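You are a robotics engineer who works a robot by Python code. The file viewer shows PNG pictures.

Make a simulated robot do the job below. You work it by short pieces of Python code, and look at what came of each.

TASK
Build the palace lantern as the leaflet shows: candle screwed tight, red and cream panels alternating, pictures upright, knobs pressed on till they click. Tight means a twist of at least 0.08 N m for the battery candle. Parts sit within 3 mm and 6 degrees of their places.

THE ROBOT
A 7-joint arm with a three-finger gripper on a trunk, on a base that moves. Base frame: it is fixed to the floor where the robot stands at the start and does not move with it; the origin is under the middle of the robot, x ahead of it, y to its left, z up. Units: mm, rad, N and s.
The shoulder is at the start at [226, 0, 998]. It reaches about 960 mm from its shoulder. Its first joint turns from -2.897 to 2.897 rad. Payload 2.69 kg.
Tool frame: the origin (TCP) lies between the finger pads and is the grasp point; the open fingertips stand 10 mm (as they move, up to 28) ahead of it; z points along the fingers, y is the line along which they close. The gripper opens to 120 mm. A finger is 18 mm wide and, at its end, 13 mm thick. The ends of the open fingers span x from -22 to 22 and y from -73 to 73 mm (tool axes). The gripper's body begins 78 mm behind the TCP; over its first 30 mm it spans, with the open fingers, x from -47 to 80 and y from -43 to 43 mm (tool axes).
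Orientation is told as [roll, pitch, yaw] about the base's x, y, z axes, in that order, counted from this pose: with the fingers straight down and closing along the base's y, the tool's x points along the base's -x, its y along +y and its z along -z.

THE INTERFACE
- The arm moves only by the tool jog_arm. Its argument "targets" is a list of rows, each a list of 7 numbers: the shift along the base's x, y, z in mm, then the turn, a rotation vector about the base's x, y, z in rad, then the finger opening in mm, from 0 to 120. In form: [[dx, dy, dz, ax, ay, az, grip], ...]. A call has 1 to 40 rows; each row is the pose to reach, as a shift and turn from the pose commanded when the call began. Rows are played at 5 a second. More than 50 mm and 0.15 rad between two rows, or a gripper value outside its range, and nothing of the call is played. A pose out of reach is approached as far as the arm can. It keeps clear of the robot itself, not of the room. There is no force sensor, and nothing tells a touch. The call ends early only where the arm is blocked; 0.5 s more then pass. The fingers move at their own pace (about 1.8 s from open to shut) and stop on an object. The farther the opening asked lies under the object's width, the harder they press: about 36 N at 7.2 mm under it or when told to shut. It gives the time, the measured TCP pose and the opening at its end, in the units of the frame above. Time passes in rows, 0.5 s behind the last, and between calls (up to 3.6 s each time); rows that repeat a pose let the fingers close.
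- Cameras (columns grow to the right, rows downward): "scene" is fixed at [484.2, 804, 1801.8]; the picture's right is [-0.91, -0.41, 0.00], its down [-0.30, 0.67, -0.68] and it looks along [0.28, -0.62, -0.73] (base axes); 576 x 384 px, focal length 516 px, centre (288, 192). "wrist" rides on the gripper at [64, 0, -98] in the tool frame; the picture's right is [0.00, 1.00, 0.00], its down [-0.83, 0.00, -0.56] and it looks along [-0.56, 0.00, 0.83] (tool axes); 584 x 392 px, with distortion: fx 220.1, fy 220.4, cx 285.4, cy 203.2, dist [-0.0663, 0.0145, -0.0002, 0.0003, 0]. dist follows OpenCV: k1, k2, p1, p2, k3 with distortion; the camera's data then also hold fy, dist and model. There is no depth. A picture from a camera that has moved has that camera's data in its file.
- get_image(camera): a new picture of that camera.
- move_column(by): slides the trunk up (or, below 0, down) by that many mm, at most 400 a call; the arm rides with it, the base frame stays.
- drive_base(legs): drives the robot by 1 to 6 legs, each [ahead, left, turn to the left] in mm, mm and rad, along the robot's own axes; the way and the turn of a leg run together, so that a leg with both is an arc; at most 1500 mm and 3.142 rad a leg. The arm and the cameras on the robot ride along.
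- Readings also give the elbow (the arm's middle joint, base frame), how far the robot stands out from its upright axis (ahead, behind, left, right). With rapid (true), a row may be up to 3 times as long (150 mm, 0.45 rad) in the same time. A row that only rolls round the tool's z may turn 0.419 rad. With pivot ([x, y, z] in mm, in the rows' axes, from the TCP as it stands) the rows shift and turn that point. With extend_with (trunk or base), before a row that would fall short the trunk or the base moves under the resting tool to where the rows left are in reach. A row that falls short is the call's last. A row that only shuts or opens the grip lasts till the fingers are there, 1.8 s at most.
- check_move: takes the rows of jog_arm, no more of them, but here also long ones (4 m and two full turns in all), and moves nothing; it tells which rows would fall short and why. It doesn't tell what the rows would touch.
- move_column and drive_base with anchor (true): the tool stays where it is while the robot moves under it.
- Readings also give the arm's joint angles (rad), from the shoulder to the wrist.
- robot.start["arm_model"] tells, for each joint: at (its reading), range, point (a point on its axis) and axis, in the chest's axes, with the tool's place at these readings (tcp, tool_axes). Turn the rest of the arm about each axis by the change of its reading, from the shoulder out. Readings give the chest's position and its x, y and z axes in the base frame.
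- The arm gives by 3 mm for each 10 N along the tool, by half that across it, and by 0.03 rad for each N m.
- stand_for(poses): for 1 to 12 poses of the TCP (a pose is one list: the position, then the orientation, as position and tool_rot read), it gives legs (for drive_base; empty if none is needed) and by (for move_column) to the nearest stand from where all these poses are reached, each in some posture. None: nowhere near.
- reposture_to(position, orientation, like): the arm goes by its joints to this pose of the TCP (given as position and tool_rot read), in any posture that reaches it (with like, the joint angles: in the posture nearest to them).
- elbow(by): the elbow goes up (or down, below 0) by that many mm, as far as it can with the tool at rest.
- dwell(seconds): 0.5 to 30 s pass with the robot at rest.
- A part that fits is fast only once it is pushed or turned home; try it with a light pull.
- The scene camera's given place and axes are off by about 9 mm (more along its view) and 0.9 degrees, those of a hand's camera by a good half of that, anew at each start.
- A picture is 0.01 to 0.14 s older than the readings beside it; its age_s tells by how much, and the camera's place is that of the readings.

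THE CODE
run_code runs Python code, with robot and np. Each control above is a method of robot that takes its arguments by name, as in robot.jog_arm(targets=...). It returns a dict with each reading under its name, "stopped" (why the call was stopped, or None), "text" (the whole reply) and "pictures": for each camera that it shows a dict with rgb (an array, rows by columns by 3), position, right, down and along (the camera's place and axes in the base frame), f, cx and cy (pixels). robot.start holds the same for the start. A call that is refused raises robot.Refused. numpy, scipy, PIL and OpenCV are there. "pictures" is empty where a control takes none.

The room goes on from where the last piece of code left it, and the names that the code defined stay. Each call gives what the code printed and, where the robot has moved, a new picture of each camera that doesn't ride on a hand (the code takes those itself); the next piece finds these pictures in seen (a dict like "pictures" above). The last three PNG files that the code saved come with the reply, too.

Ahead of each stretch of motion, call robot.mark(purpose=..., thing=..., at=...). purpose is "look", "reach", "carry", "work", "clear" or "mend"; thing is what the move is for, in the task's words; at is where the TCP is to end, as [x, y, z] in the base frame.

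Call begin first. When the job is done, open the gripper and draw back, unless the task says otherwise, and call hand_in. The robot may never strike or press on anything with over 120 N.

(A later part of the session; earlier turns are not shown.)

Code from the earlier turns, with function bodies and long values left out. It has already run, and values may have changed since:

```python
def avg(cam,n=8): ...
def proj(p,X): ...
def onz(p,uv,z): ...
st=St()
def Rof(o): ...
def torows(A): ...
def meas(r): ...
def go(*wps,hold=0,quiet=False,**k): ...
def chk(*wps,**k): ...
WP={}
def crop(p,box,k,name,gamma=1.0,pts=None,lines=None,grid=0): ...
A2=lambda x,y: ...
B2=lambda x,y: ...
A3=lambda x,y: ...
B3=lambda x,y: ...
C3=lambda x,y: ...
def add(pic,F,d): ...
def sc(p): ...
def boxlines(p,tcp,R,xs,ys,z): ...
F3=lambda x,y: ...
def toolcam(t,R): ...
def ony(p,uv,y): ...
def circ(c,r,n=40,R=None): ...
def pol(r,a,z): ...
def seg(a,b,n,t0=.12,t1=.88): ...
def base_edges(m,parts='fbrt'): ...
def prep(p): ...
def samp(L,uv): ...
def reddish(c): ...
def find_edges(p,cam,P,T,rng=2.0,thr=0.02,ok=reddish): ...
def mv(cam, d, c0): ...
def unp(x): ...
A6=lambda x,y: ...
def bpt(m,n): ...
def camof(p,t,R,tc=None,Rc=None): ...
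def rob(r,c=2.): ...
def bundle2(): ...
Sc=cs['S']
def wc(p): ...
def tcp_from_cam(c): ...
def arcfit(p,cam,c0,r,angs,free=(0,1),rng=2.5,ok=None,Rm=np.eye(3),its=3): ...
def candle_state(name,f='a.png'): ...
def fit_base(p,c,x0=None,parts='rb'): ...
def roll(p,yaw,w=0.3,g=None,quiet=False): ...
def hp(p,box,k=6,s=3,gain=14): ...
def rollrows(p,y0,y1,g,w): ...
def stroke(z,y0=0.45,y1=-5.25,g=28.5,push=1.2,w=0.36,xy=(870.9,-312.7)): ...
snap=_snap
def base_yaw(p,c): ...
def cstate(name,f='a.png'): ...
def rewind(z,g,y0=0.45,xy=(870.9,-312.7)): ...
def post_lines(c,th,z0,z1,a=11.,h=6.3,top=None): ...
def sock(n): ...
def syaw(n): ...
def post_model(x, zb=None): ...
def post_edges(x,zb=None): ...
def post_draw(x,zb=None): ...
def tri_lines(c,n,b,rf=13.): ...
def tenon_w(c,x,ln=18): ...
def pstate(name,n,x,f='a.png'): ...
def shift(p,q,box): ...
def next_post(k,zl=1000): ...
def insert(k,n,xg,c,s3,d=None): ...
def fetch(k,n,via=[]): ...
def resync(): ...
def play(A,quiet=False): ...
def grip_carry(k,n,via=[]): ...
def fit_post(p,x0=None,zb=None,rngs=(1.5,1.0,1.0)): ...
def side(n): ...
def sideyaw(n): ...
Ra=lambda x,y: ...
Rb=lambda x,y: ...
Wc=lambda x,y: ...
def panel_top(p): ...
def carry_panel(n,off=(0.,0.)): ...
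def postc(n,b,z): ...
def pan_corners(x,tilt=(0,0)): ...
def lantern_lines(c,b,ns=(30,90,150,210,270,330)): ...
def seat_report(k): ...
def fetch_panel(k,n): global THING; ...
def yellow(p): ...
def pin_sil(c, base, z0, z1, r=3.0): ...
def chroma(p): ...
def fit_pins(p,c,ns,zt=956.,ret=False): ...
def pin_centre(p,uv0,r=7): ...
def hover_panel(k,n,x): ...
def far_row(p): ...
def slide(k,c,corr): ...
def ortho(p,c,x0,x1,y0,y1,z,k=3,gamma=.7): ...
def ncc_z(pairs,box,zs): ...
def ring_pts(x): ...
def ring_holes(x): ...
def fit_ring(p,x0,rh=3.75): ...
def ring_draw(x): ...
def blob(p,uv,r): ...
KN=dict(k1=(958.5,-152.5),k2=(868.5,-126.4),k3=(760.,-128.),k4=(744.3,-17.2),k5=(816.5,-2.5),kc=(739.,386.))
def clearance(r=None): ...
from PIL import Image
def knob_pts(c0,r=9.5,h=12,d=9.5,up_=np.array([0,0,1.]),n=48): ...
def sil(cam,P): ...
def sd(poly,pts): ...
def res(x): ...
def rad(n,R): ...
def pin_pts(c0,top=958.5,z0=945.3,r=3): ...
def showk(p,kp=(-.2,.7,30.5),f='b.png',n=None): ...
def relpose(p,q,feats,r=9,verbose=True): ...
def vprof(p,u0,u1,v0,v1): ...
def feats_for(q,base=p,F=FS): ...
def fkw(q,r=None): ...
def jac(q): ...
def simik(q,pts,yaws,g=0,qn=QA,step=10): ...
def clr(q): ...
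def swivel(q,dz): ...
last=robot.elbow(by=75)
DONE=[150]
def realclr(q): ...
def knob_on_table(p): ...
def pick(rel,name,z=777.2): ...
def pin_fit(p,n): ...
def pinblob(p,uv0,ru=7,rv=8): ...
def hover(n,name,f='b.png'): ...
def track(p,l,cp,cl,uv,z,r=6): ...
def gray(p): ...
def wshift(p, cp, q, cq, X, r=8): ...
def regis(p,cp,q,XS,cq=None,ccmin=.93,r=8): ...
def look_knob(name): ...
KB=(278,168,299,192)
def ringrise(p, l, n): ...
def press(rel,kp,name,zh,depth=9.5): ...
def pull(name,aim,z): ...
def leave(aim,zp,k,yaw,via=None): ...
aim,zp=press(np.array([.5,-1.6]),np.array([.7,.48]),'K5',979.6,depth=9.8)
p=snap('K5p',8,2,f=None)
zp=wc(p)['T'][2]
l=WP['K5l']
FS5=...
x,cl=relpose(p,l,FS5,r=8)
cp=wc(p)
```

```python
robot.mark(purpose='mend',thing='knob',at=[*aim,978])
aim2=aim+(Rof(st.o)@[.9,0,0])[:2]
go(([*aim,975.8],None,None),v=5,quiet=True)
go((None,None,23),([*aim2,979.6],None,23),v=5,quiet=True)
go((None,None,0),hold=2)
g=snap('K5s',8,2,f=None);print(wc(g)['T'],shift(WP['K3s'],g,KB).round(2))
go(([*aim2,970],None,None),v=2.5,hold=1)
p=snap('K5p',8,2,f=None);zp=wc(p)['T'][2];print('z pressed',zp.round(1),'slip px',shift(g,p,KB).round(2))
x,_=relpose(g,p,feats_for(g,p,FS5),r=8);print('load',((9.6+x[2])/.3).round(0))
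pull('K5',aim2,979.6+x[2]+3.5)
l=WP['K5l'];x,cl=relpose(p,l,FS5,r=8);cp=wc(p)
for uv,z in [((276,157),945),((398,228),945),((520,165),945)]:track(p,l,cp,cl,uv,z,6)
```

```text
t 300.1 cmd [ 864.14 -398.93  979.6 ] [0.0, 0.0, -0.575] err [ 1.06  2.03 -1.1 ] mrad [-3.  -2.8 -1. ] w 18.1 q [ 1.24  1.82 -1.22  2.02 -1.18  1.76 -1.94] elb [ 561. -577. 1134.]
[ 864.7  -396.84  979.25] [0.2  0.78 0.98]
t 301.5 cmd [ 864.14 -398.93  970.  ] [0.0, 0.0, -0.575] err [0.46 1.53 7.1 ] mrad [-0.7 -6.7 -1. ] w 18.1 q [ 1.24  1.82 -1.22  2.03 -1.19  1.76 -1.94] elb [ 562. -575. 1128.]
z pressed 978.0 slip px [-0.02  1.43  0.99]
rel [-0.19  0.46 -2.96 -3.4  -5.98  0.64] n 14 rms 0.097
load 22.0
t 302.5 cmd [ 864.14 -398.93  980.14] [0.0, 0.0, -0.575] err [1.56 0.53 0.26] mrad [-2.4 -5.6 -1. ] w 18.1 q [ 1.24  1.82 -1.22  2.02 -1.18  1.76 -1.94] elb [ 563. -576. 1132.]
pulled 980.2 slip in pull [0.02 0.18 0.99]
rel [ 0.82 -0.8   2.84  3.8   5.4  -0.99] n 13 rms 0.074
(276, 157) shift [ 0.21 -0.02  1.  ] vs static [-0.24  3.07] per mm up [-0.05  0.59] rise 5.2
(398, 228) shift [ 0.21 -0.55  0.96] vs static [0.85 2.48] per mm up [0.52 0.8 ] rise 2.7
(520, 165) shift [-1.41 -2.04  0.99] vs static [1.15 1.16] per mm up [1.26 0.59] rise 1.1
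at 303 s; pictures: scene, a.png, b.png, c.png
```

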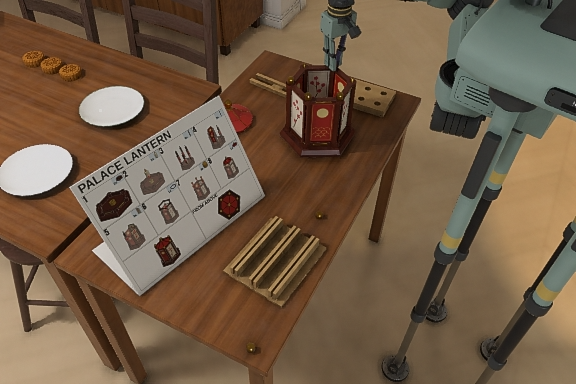

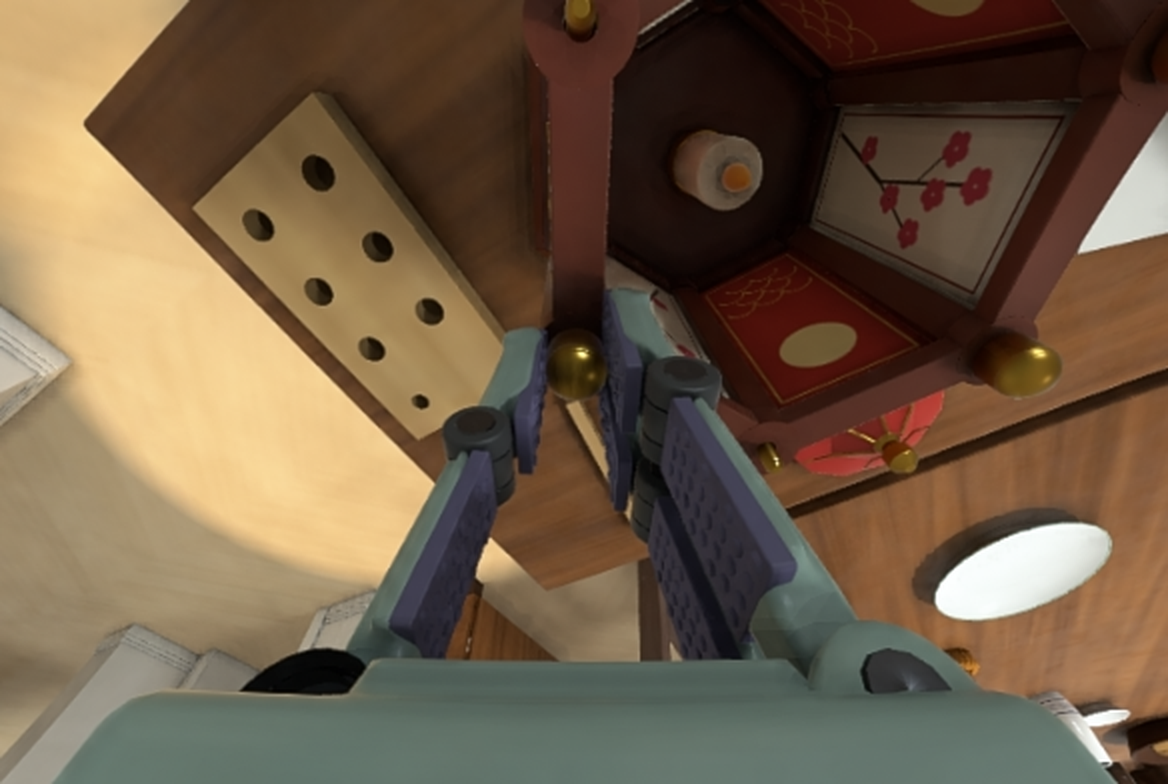

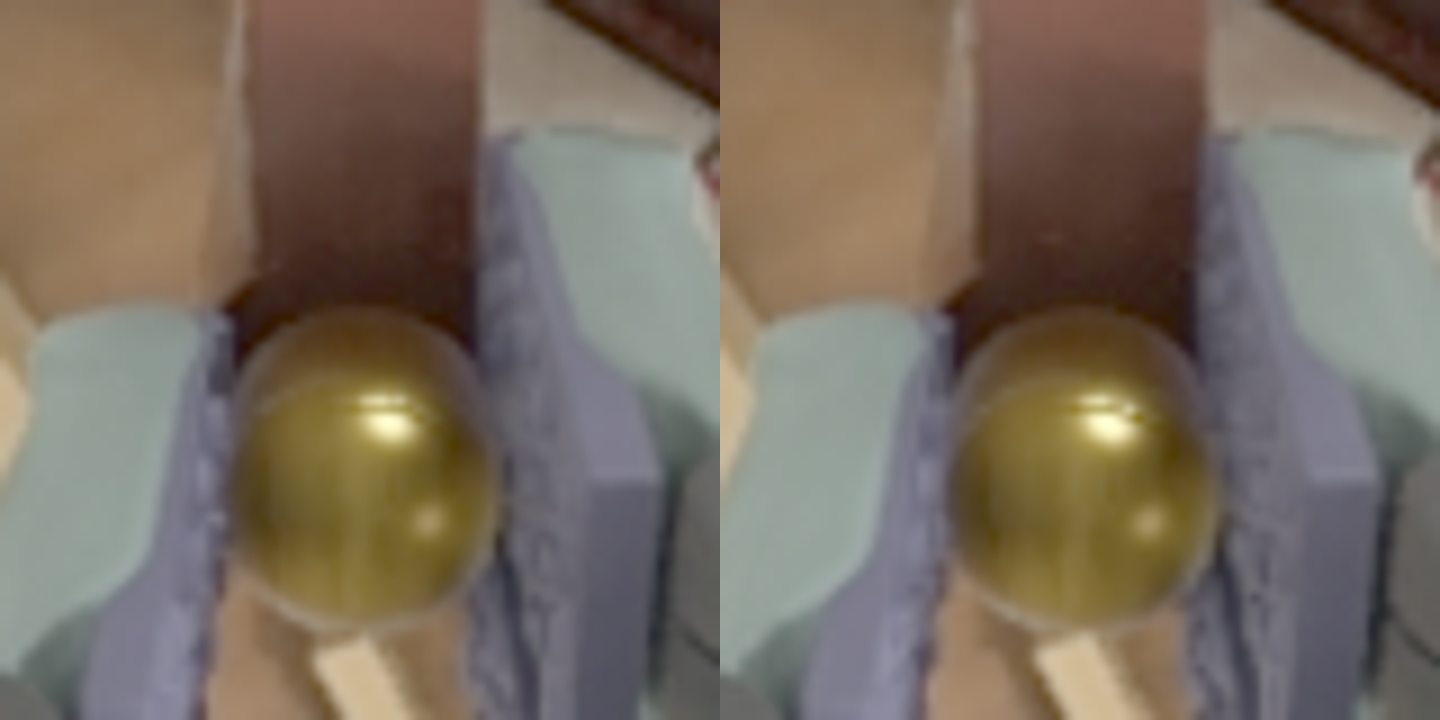

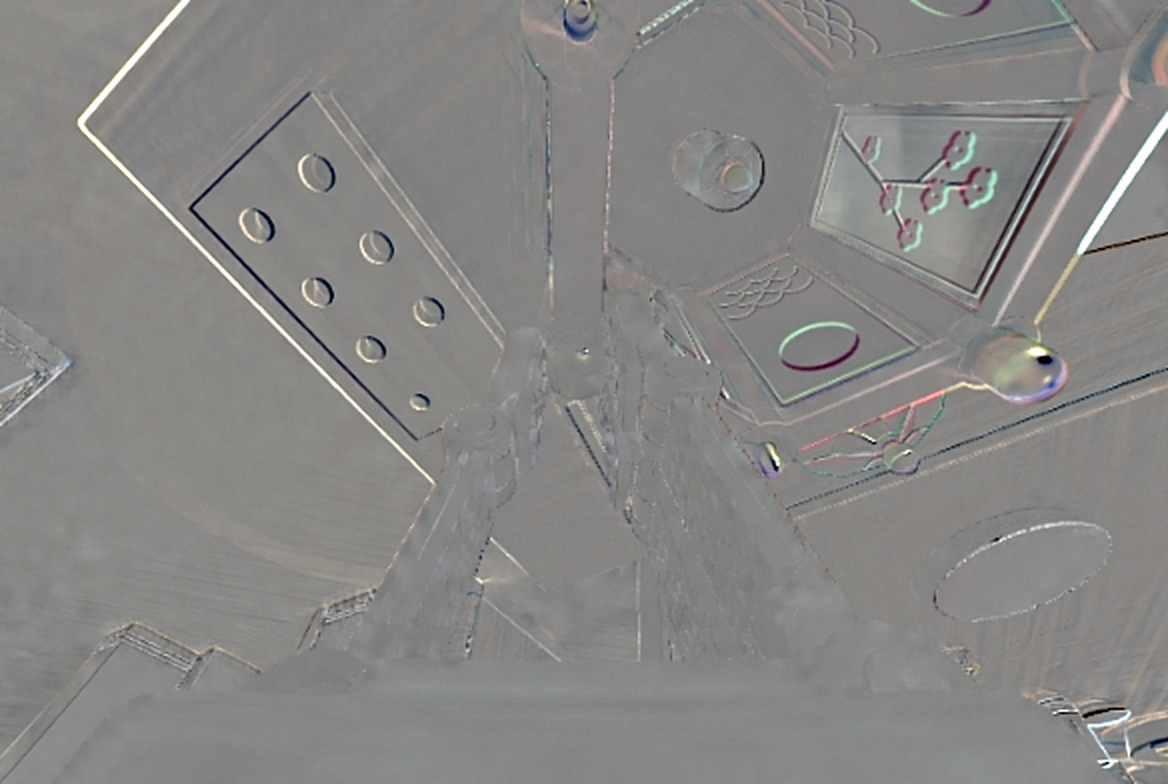

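```python
s0=avg('scene',16)
aim3=aim2+(Rof(st.o)@[1.6,0,0])[:2]
go(([*aim3,st.p[2]],None,None),hold=1)
m=snap('K5m',8,2,f=None)
x,cm=relpose(p,m,FS5,r=8)
for uv,z in [((276,157),945),((398,228),945),((520,165),945),((310,33),945)]:track(p,m,cp,cm,uv,z,6)
print('knob',shift(l,m,KB).round(2))
Image.fromarray(np.vstack([np.hstack([crop(x_,(255,0,325,50),7,None,.45) for x_ in (p,l,m)]),np.hstack([crop(x_,(255,140,325,200),7,None,.45) for x_ in (p,l,m)]),np.hstack([crop(x_,(355,200,425,250),7,None,.45) for x_ in (p,l,m)])])).save('a.png')
```

```text
t 303.0 cmd [ 862.79 -398.06  980.14] [0.0, 0.0, -0.575] err [ 1.41  0.46 -0.64] mrad [-3.  -6.4 -1. ] w 18.1 q [ 1.24  1.82 -1.22  2.03 -1.19  1.76 -1.94] elb [ 560. -577. 1133.]
rel [-0.62  0.57  2.53 -0.67  1.46 -0.26] n 14 rms 0.097
(276, 157) shift [0.12 0.22 0.99] vs static [0.1 0.5] per mm up [-0.06  0.61] rise 0.8
(398, 228) shift [-0.16 -0.15  0.98] vs static [1.45 0.98] per mm up [0.5  0.81] rise 1.7
(520, 165) shift [-1.76 -0.47  0.99] vs static [ 1.97 -0.14] per mm up [1.24 0.61] rise 1.2
(310, 33) shift [ 1.58 -1.16  0.99] vs static [ 2.39 -3.71] per mm up [ 0.19 -0.16] rise 17.2
knob [-0.09 -0.03  1.  ]
at 303 s; pictures: scene, a.png
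```

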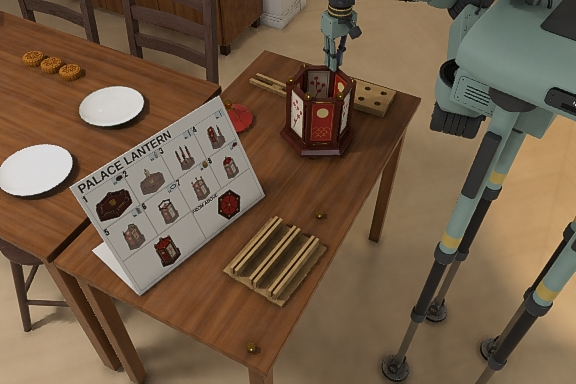

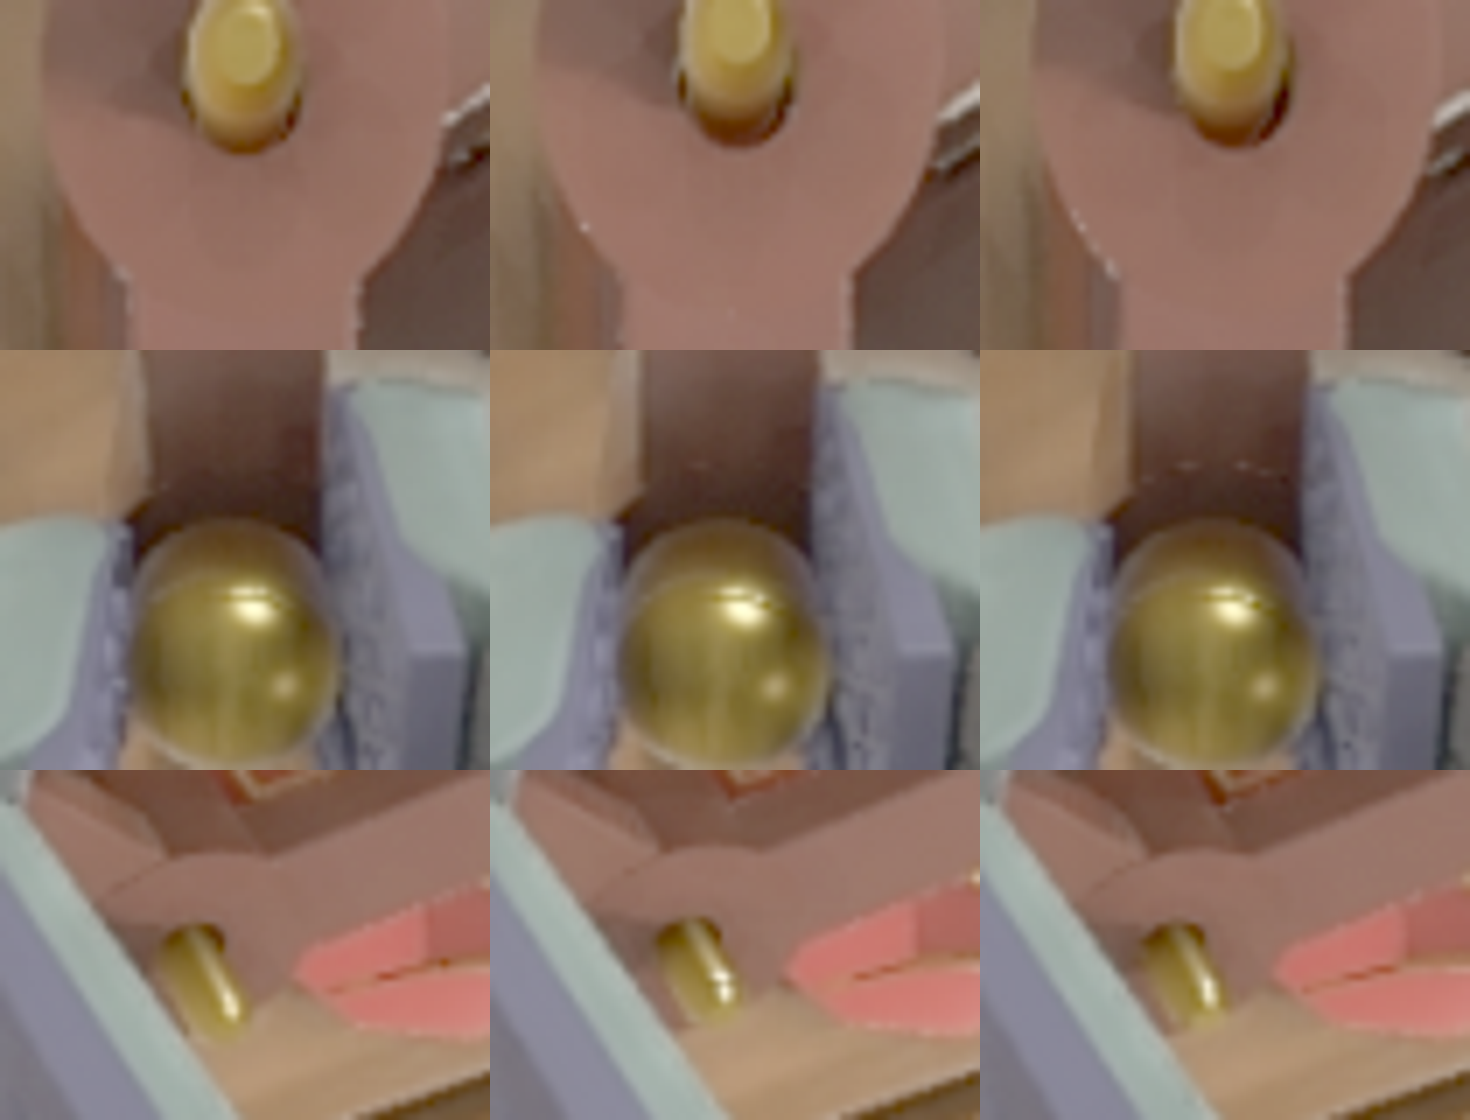

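```python
DONE.append(270);KN['k4']=(744.6,-18.4)
leave((aim2+aim3)/2,977.3,'k4',-.575,[([785,-170,1008],-.575,32)]);rel=look_knob('K4h')
```

```text
t 307.4 cmd [744.6 -18.4 812. ] [0.0, 0.0, -0.575] err [-0.6  1.5 -0.2] mrad [-0.   3.6  0. ] w 32.5 q [ 0.23  1.78 -1.61  2.39 -1.45  1.39 -0.67] elb [ 826. -366. 1107.]
(np.float64(128.0), array([ 818., -234., 1089.]), array([ 799., -266.,  966.]))
(np.float64(106.0), array([ 821., -232., 1065.]), array([ 799., -266.,  966.]))
[-3.33  0.55 65.55] 0.9546636521044112
at 307 s; pictures: scene, a.png, b.png
```

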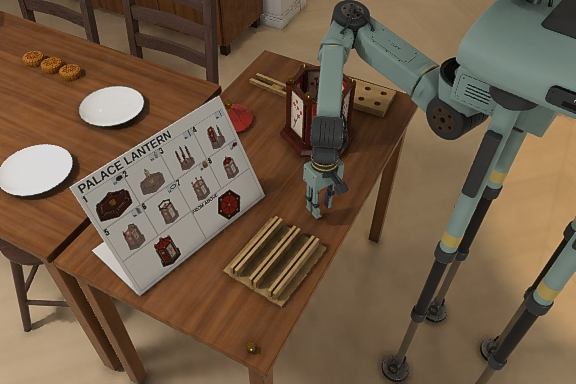

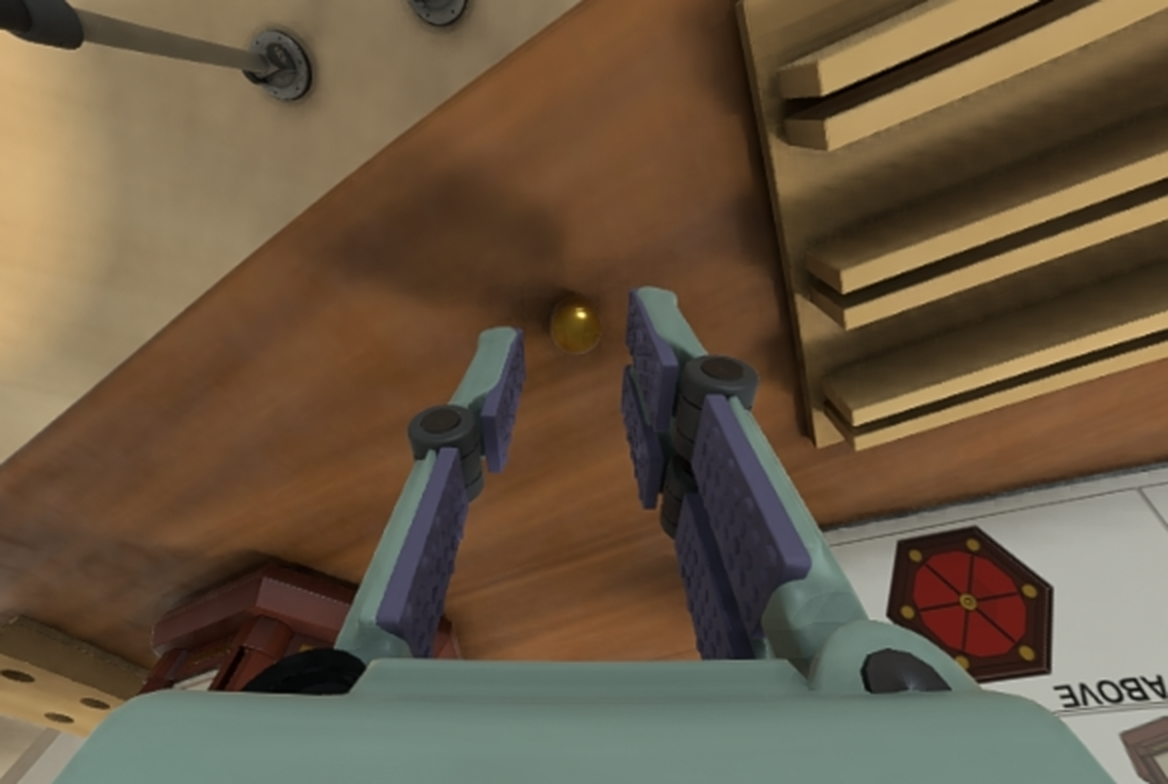

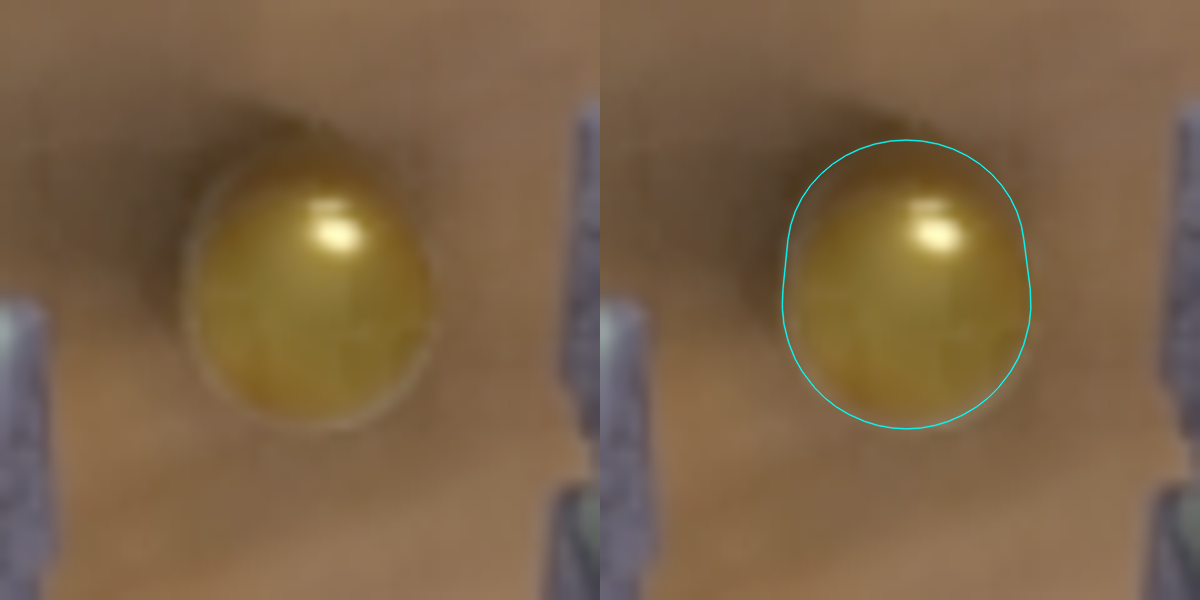

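```python
def pick(rel,name,z=779.3):
    d=Rof(st.o)@np.r_[rel[:2]-[-1.5,.6],0];aim=st.p[:2]+d[:2]
    go(([*aim,z],None,30))
    go((None,None,0),hold=2)
    p=snap(name,5,2,f=None);print('in hand vs first knob',shift(WP['K3g'],p,(278,168,299,192)).round(2))
    assert 17<last['width']<20, last['width']
pick(np.array([-3.4,.8]),'K4g')
s_=sock(210)[:2];robot.mark(purpose='carry',thing='knob',at=[*s_,979])
go(([*st.p[:2],850],None,None),([765,-165,1023],None,None),([*s_,1023],None,None),blend=50)
rel,kp=hover(210,'K4s')
```

```text
t 308.2 cmd [746.3  -19.27 779.3 ] [0.0, 0.0, -0.575] err [-0.1   0.67  0.2 ] mrad [ 1.6  2.5 -0. ] w 29.6 q [ 0.22  1.74 -1.71  2.39 -1.55  1.35 -0.66] elb [ 832. -360. 1091.]
t 309.8 cmd [746.3  -19.27 779.3 ] [0.0, 0.0, -0.575] err [-0.    0.67  0.2 ] mrad [ 1.6  2.5 -0. ] w 18.0 q [ 0.22  1.74 -1.71  2.39 -1.55  1.35 -0.66] elb [ 832. -360. 1091.]
in hand vs first knob [-0.06  0.07  0.99]
t 312.7 cmd [ 794.73 -351.02 1023.  ] [0.0, 0.0, -0.575] err [ 2.67  1.22 -2.3 ] mrad [-1.4 -0.3 -0. ] w 18.0 q [ 1.3   1.85 -1.02  2.19 -1.01  1.82 -1.77] elb [ 534. -576. 1149.]
pin [ 796.08 -350.34  952.  ] nominal [ 794.7 -351. ] area 111.0 rel [ 0.92 -0.69 69.52] knob [-0.32  0.82 30.5 ] 1.0 T [ 797.2 -350.2 1021.5]
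at 313 s; pictures: scene, a.png, b.png
```

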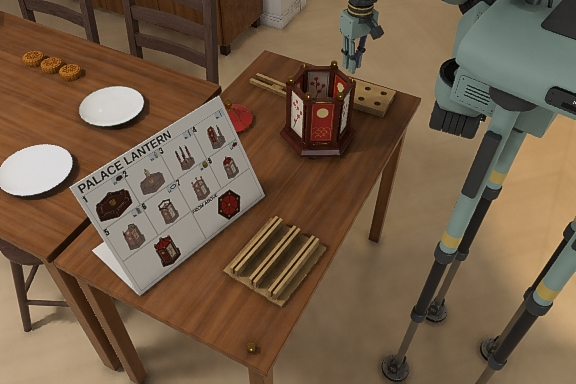

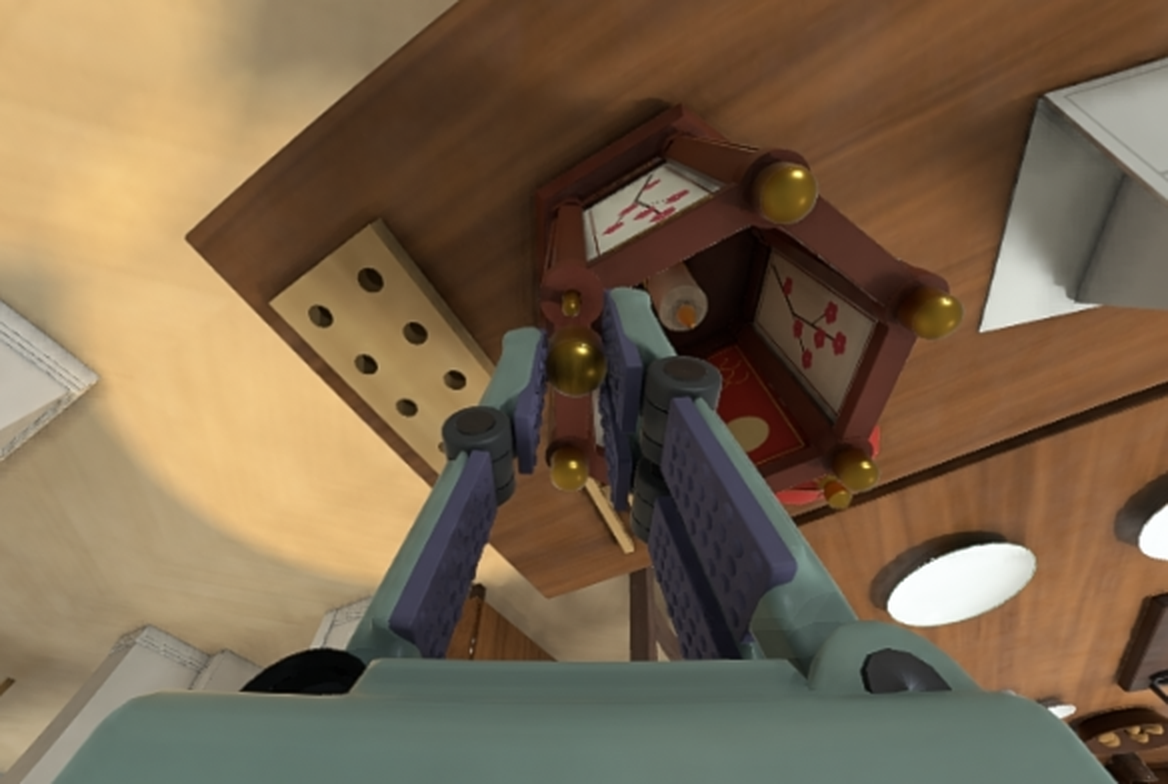

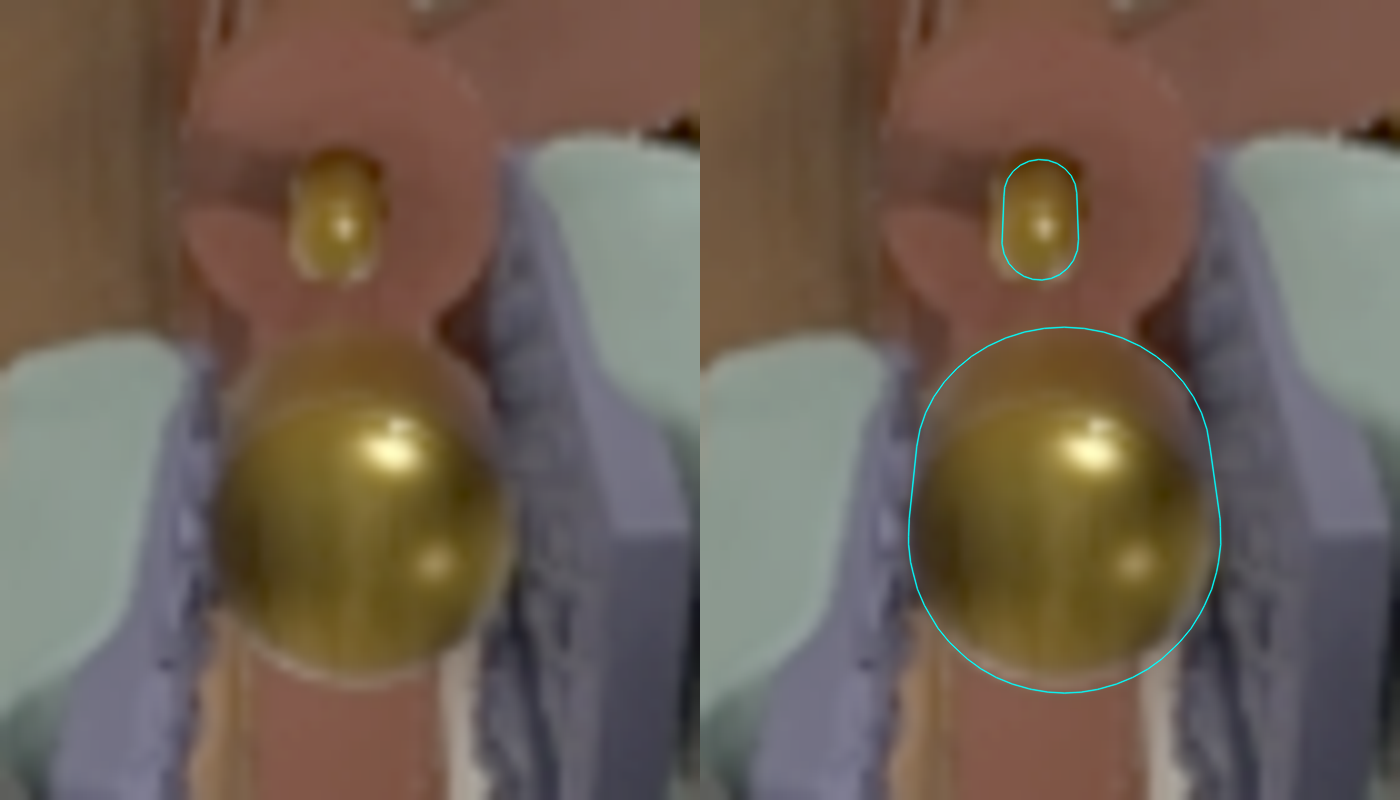

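```python
aim,zp=press(np.array([.6,-1.6]),np.array([-1.4,.8]),'K4',979.6,depth=10)
s0=avg('scene',24)
if zp-st.p[2]>6.0:
    pull('K4',aim,zp+3.7)
    s1=avg('scene',24)
    print('boss',shift(WP['K4p'],WP['K4l'],(270,148,298,161)).round(2))
```

```text
t 314.8 cmd [ 791.75 -351.95  969.6 ] [0.0, 0.0, -0.575] err [0.75 1.05 7.9 ] mrad [ 0.1 -7.2 -2. ] w 18.0 q [ 1.36  1.85 -1.12  2.28 -1.07  1.7  -1.79] elb [ 520. -578. 1146.]
z pressed 977.2 load ~ 25.0 N  slip px [0.01 1.69 0.99]
t 315.9 cmd [ 791.75 -351.95  980.94] [0.0, 0.0, -0.575] err [ 0.45  0.95 -1.94] mrad [ 0.3 -1.4 -1. ] w 18.0 q [ 1.35  1.86 -1.12  2.27 -1.06  1.71 -1.79] elb [ 516. -577. 1146.]
pulled 978.8 slip in pull [0.06 0.04 1.  ]
boss [-0.01  0.    0.99]
at 316 s; pictures: scene, a.png, b.png, c.png
```

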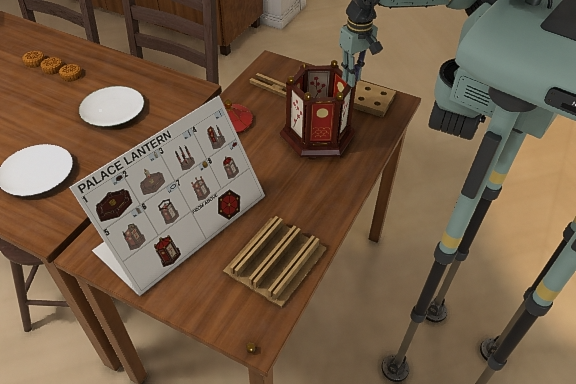

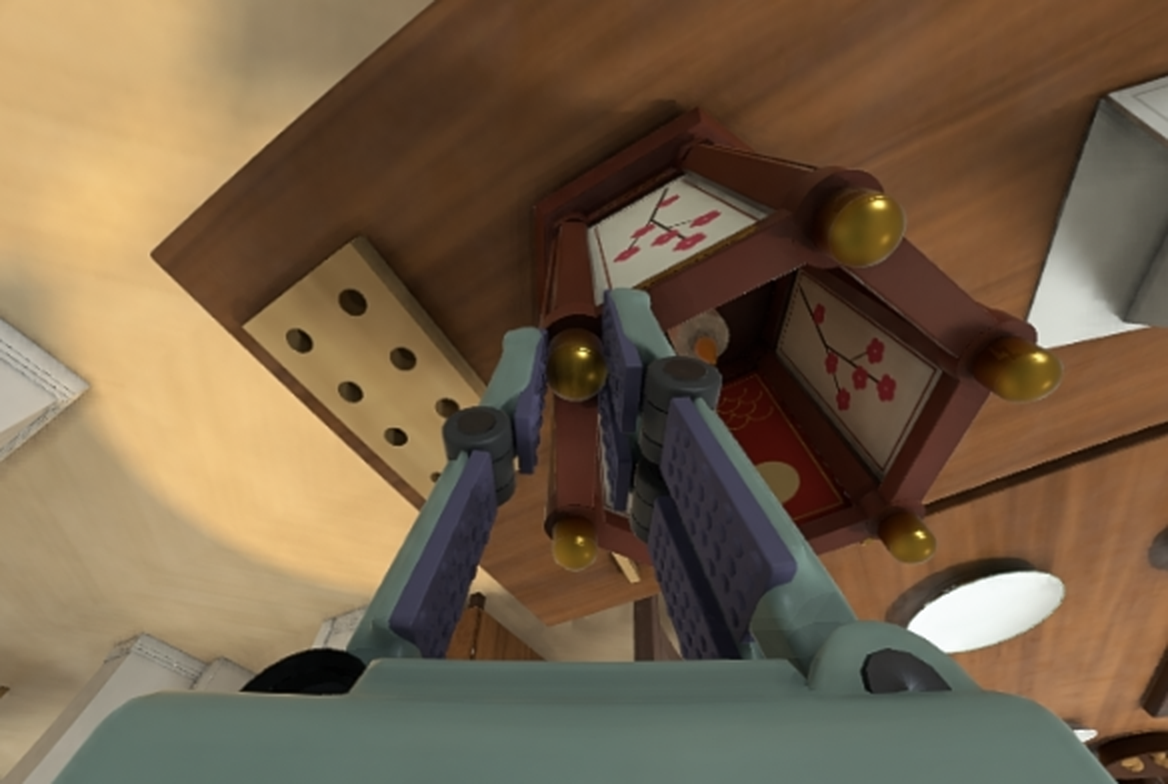

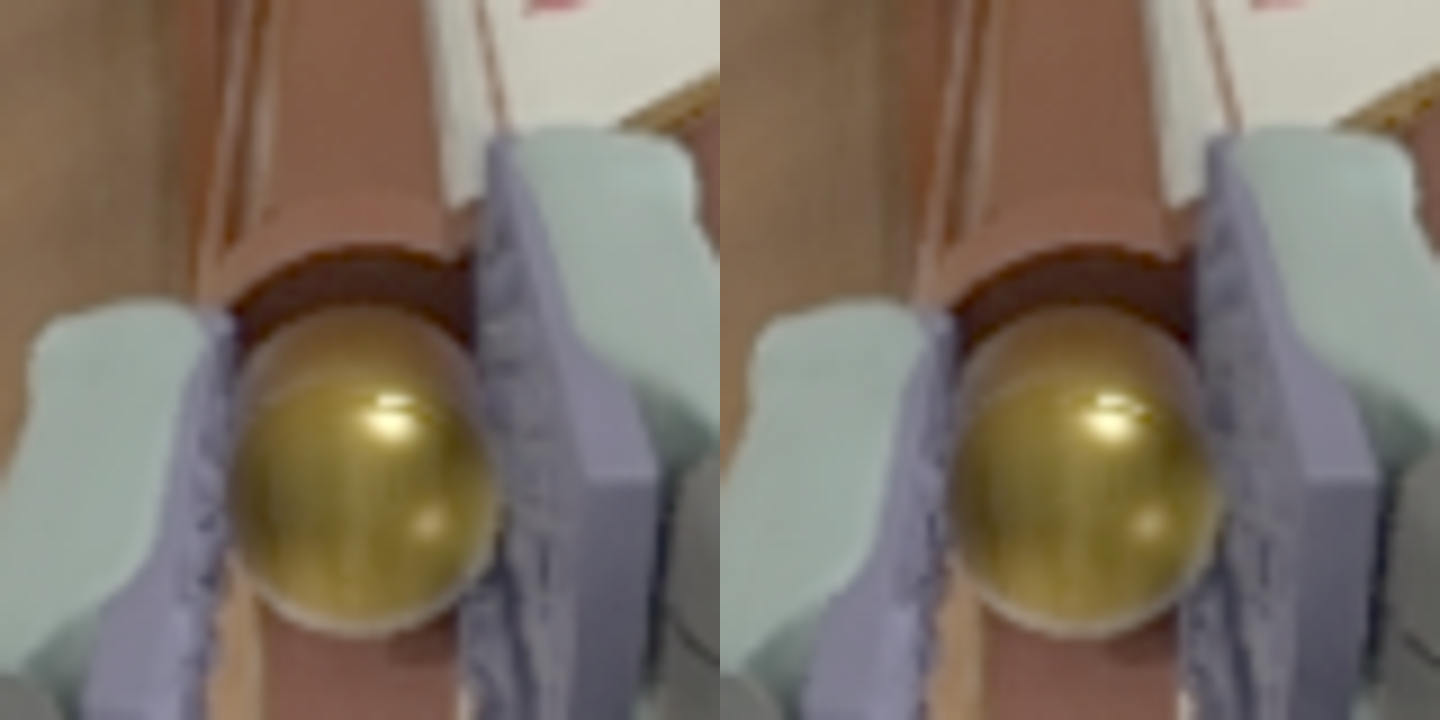

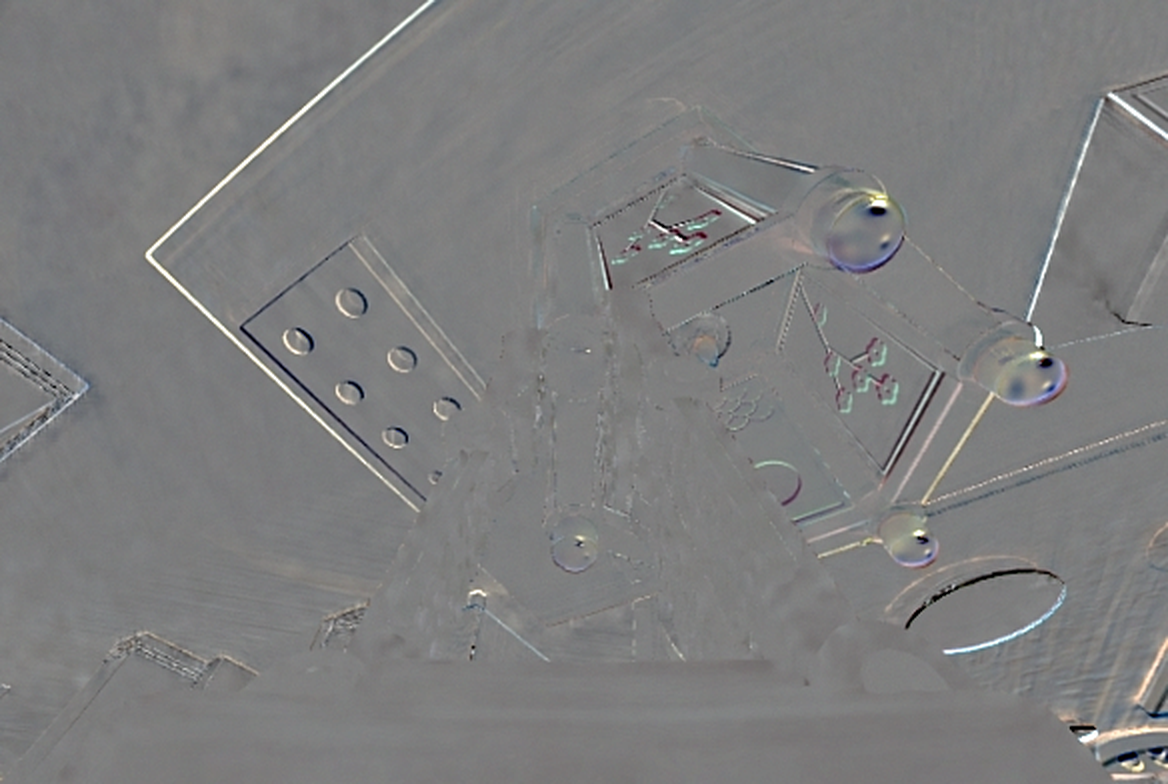

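```python
p=WP['K4p'];l=WP['K4l']
FS4=[((75,127),747),((175,151),780),((148,170),780),((200,179),780),((174,196),780),((197,219),780),((122,164),780),((347,55),757),((331,115),860),((430,180),880),((517,172),747),((273,310),747),((495,305),750),((570,161),747)]
x,cl=relpose(p,l,FS4,r=8);cp=wc(p)
for uv,z in [((286,157),945),((287,272),957),((430,115),957),((510,186),957),((454,270),957)]:track(p,l,cp,cl,uv,z,8)
DONE.append(210)
def allclr(q):
    P=fkw(q)[2];chain=[P[1],P[2],P[3],P[4],P[5]];S=np.concatenate([np.linspace(a,b,30) for a,b in zip(chain[:-1],chain[1:])])
    ob=np.array([[*sock(n)[:2],966.5] for n in range(30,360,60)]);Dm=np.linalg.norm(S[:,None]-ob[None],axis=2);return Dm.min().round(0)
path=[[792,-352,1012],[780,-200,1010],[765,-50,990],[755,80,960],[748,200,930],[742,300,900],[739,386,880],[739,386,812],[739,386,779]]
for P_,q_ in zip(path,simik(last['joint angles'],path,[-.575]*10,g=.004)):print(P_,allclr(q_),q_.round(2),fkw(q_)[2][3].round(0))
s=s1;print(onz(Sc,(251.3,348),756.5), onz(Sc,(140,295),746.7), onz(Sc,(268,374),746.7))
crop(s,(235,330,270,365),16,'a.png',.7,pts=proj(Sc,[[739,386,756.2]]),lines=[sil(Sc,knob_pts([739,386,746.7],9.4,9.5,9.4))]);
```

```text
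rel [ 0.54 -0.32  2.53  1.35  5.66 -0.12] n 14 rms 0.415
(286, 157) shift [0.31 0.06 1.  ] vs static [0.26 2.3 ] per mm up [0.  0.6] rise 3.9
(287, 272) shift [ 0.18 -0.67  0.99] vs static [0.16 1.73] per mm up [0.01 0.96] rise 1.8
(430, 115) shift [ 0.6  -2.59  0.99] vs static [ 2.92 -0.45] per mm up [1.01 0.42] rise 2.3
(510, 186) shift [-2.34 -1.57  0.98] vs static [0.01 0.82] per mm up [1.25 0.75] rise 0.3
(454, 270) shift [-1.17 -1.68  0.98] vs static [-0.22  0.36] per mm up [0.69 0.91] rise 0.1
[792, -352, 1012] 276.0 [ 1.35  1.88 -1.05  2.22 -1.    1.76 -1.8 ] [ 520. -573. 1159.]
[780, -200, 1010] 282.0 [ 1.03  2.07 -1.04  2.3  -0.86  1.58 -1.39] [ 616. -521. 1219.]
[765, -50, 990] 271.0 [ 0.55  2.27 -1.23  2.23 -0.83  1.37 -1.09] [ 707. -404. 1273.]
[755, 80, 960] 255.0 [ 0.03  2.32 -1.55  2.03 -0.87  1.28 -0.9 ] [ 760. -273. 1276.]
[748, 200, 930] 240.0 [-0.41  2.19 -1.77  1.73 -0.97  1.32 -0.81] [ 783. -153. 1236.]
[742, 300, 900] 245.0 [-0.72  2.04 -1.87  1.39 -1.05  1.39 -0.83] [ 772.  -57. 1184.]
[739, 386, 880] 265.0 [-1.    1.89 -1.92  0.95 -1.11  1.48 -0.94] [ 727.   25. 1131.]
[739, 386, 812] 258.0 [-0.99  1.79 -1.95  0.99 -1.17  1.39 -0.92] [ 735.   28. 1099.]
[739, 386, 779] 255.0 [-0.99  1.75 -1.96  0.99 -1.2   1.35 -0.91] [ 736.   30. 1081.]
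[737.65 387.88 756.5 ] [1035.81  375.9   746.7 ] [681.99 420.69 746.7 ]
at 316 s; pictures: a.png
```

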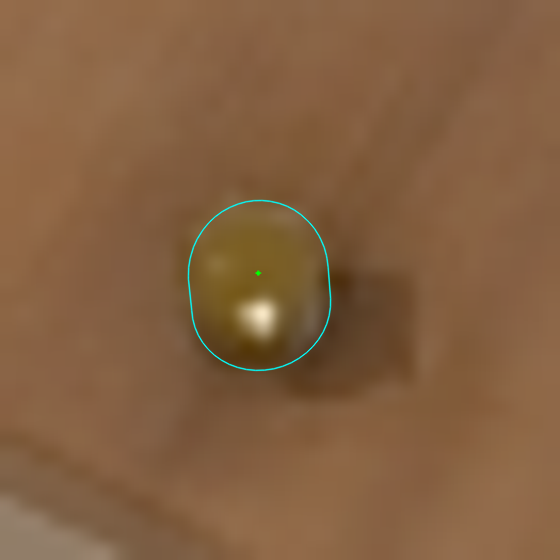

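```python
KN['kc']=(739.5,386)
leave(aim,zp,'kc',-.575,[([780,-200,1010],-.575,32),([750,150,930],-.575,32)]);rel=look_knob('Kch')
```

```text
t 322.1 cmd [739.5 386.  812. ] [0.0, 0.0, -0.575] err [ 0.4  2.1 -0.9] mrad [ 0.5  0.8 -2. ] w 31.6 q [-0.96  1.68 -1.74  0.98 -1.38  1.5  -0.89] elb [ 739.   28. 1069.]
(np.float64(303.0), array([ 745.,   26., 1067.]), array([ 866., -222.,  945.]))
(np.float64(296.0), array([ 747.,   26., 1051.]), array([ 866., -222.,  945.]))
[-2.19 -1.54 65.22] 0.9571326943619919
at 322 s; pictures: scene, a.png, b.png
```

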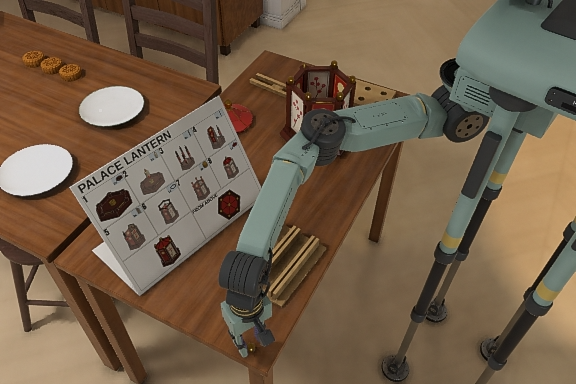

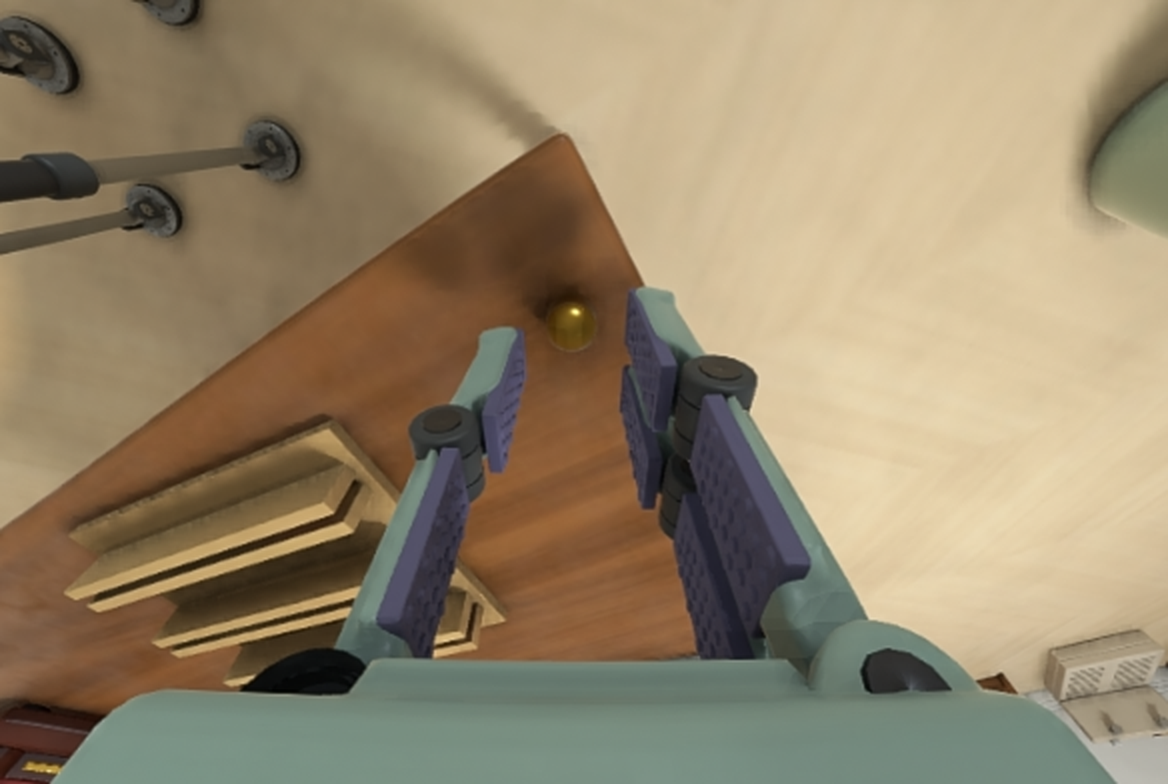

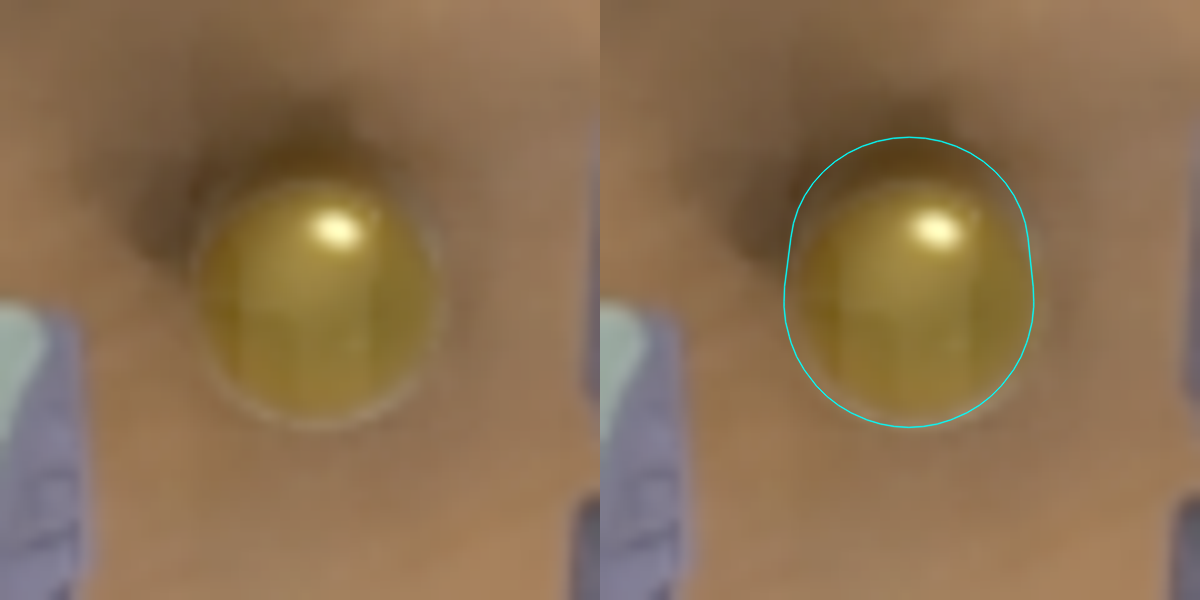

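```python
pick(np.array([-2.4,-.85]),'Kcg',779.4)
s_=sock(330)[:2]
path=[[739,386,850],[760,290,1000],[775,200,1030],[800,100,1030],[825,0,1030],[850,-100,1030],[885,-200,1025],[*s_,1023]]
cl_=[allclr(q_) for q_ in simik(last['joint angles'],path,[-.575]*10,g=.015)];print(cl_)
assert min(cl_)>130
robot.mark(purpose='carry',thing='knob',at=[*s_,979])
go(([*st.p[:2],850],None,None),([762,270,1030],None,None),([850,-100,1030],None,None),([*s_,1023],None,None),blend=60)
rel,kp=hover(330,'Kcs')
```

```text
t 322.9 cmd [739.47 384.29 779.4 ] [0.0, 0.0, -0.575] err [0.03 2.21 0.  ] mrad [-0.3  1.4  0. ] w 30.1 q [-0.96  1.64 -1.76  0.99 -1.4   1.45 -0.88] elb [ 747.   25. 1049.]
t 324.2 cmd [739.47 384.29 779.4 ] [0.0, 0.0, -0.575] err [-0.07  2.11 -0.1 ] mrad [-0.3  1.4  0. ] w 17.8 q [-0.96  1.64 -1.76  0.99 -1.4   1.45 -0.88] elb [ 747.   25. 1049.]
in hand vs first knob [-0.34  1.74  0.95]
[np.float64(250.0), np.float64(226.0), np.float64(196.0), np.float64(167.0), np.float64(158.0), np.float64(150.0), np.float64(169.0), np.float64(206.0)]
t 329.1 cmd [ 941.72 -359.24 1023.  ] [0.0, 0.0, -0.575] err [1.18 0.14 1.2 ] mrad [-0.3  1.4  0. ] w 17.8 q [ 0.96  1.88 -1.24  1.75 -1.19  1.83 -1.92] elb [ 647. -541. 1155.]
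pin [ 942.86 -358.49  952.  ] nominal [ 941.7 -359.2] area 106.0 rel [-0.72  0.66 72.06] knob [-1.26  0.81 30.5 ] 0.99 T [ 942.1 -358.7 1024.1]
at 329 s; pictures: scene, a.png, b.png
```

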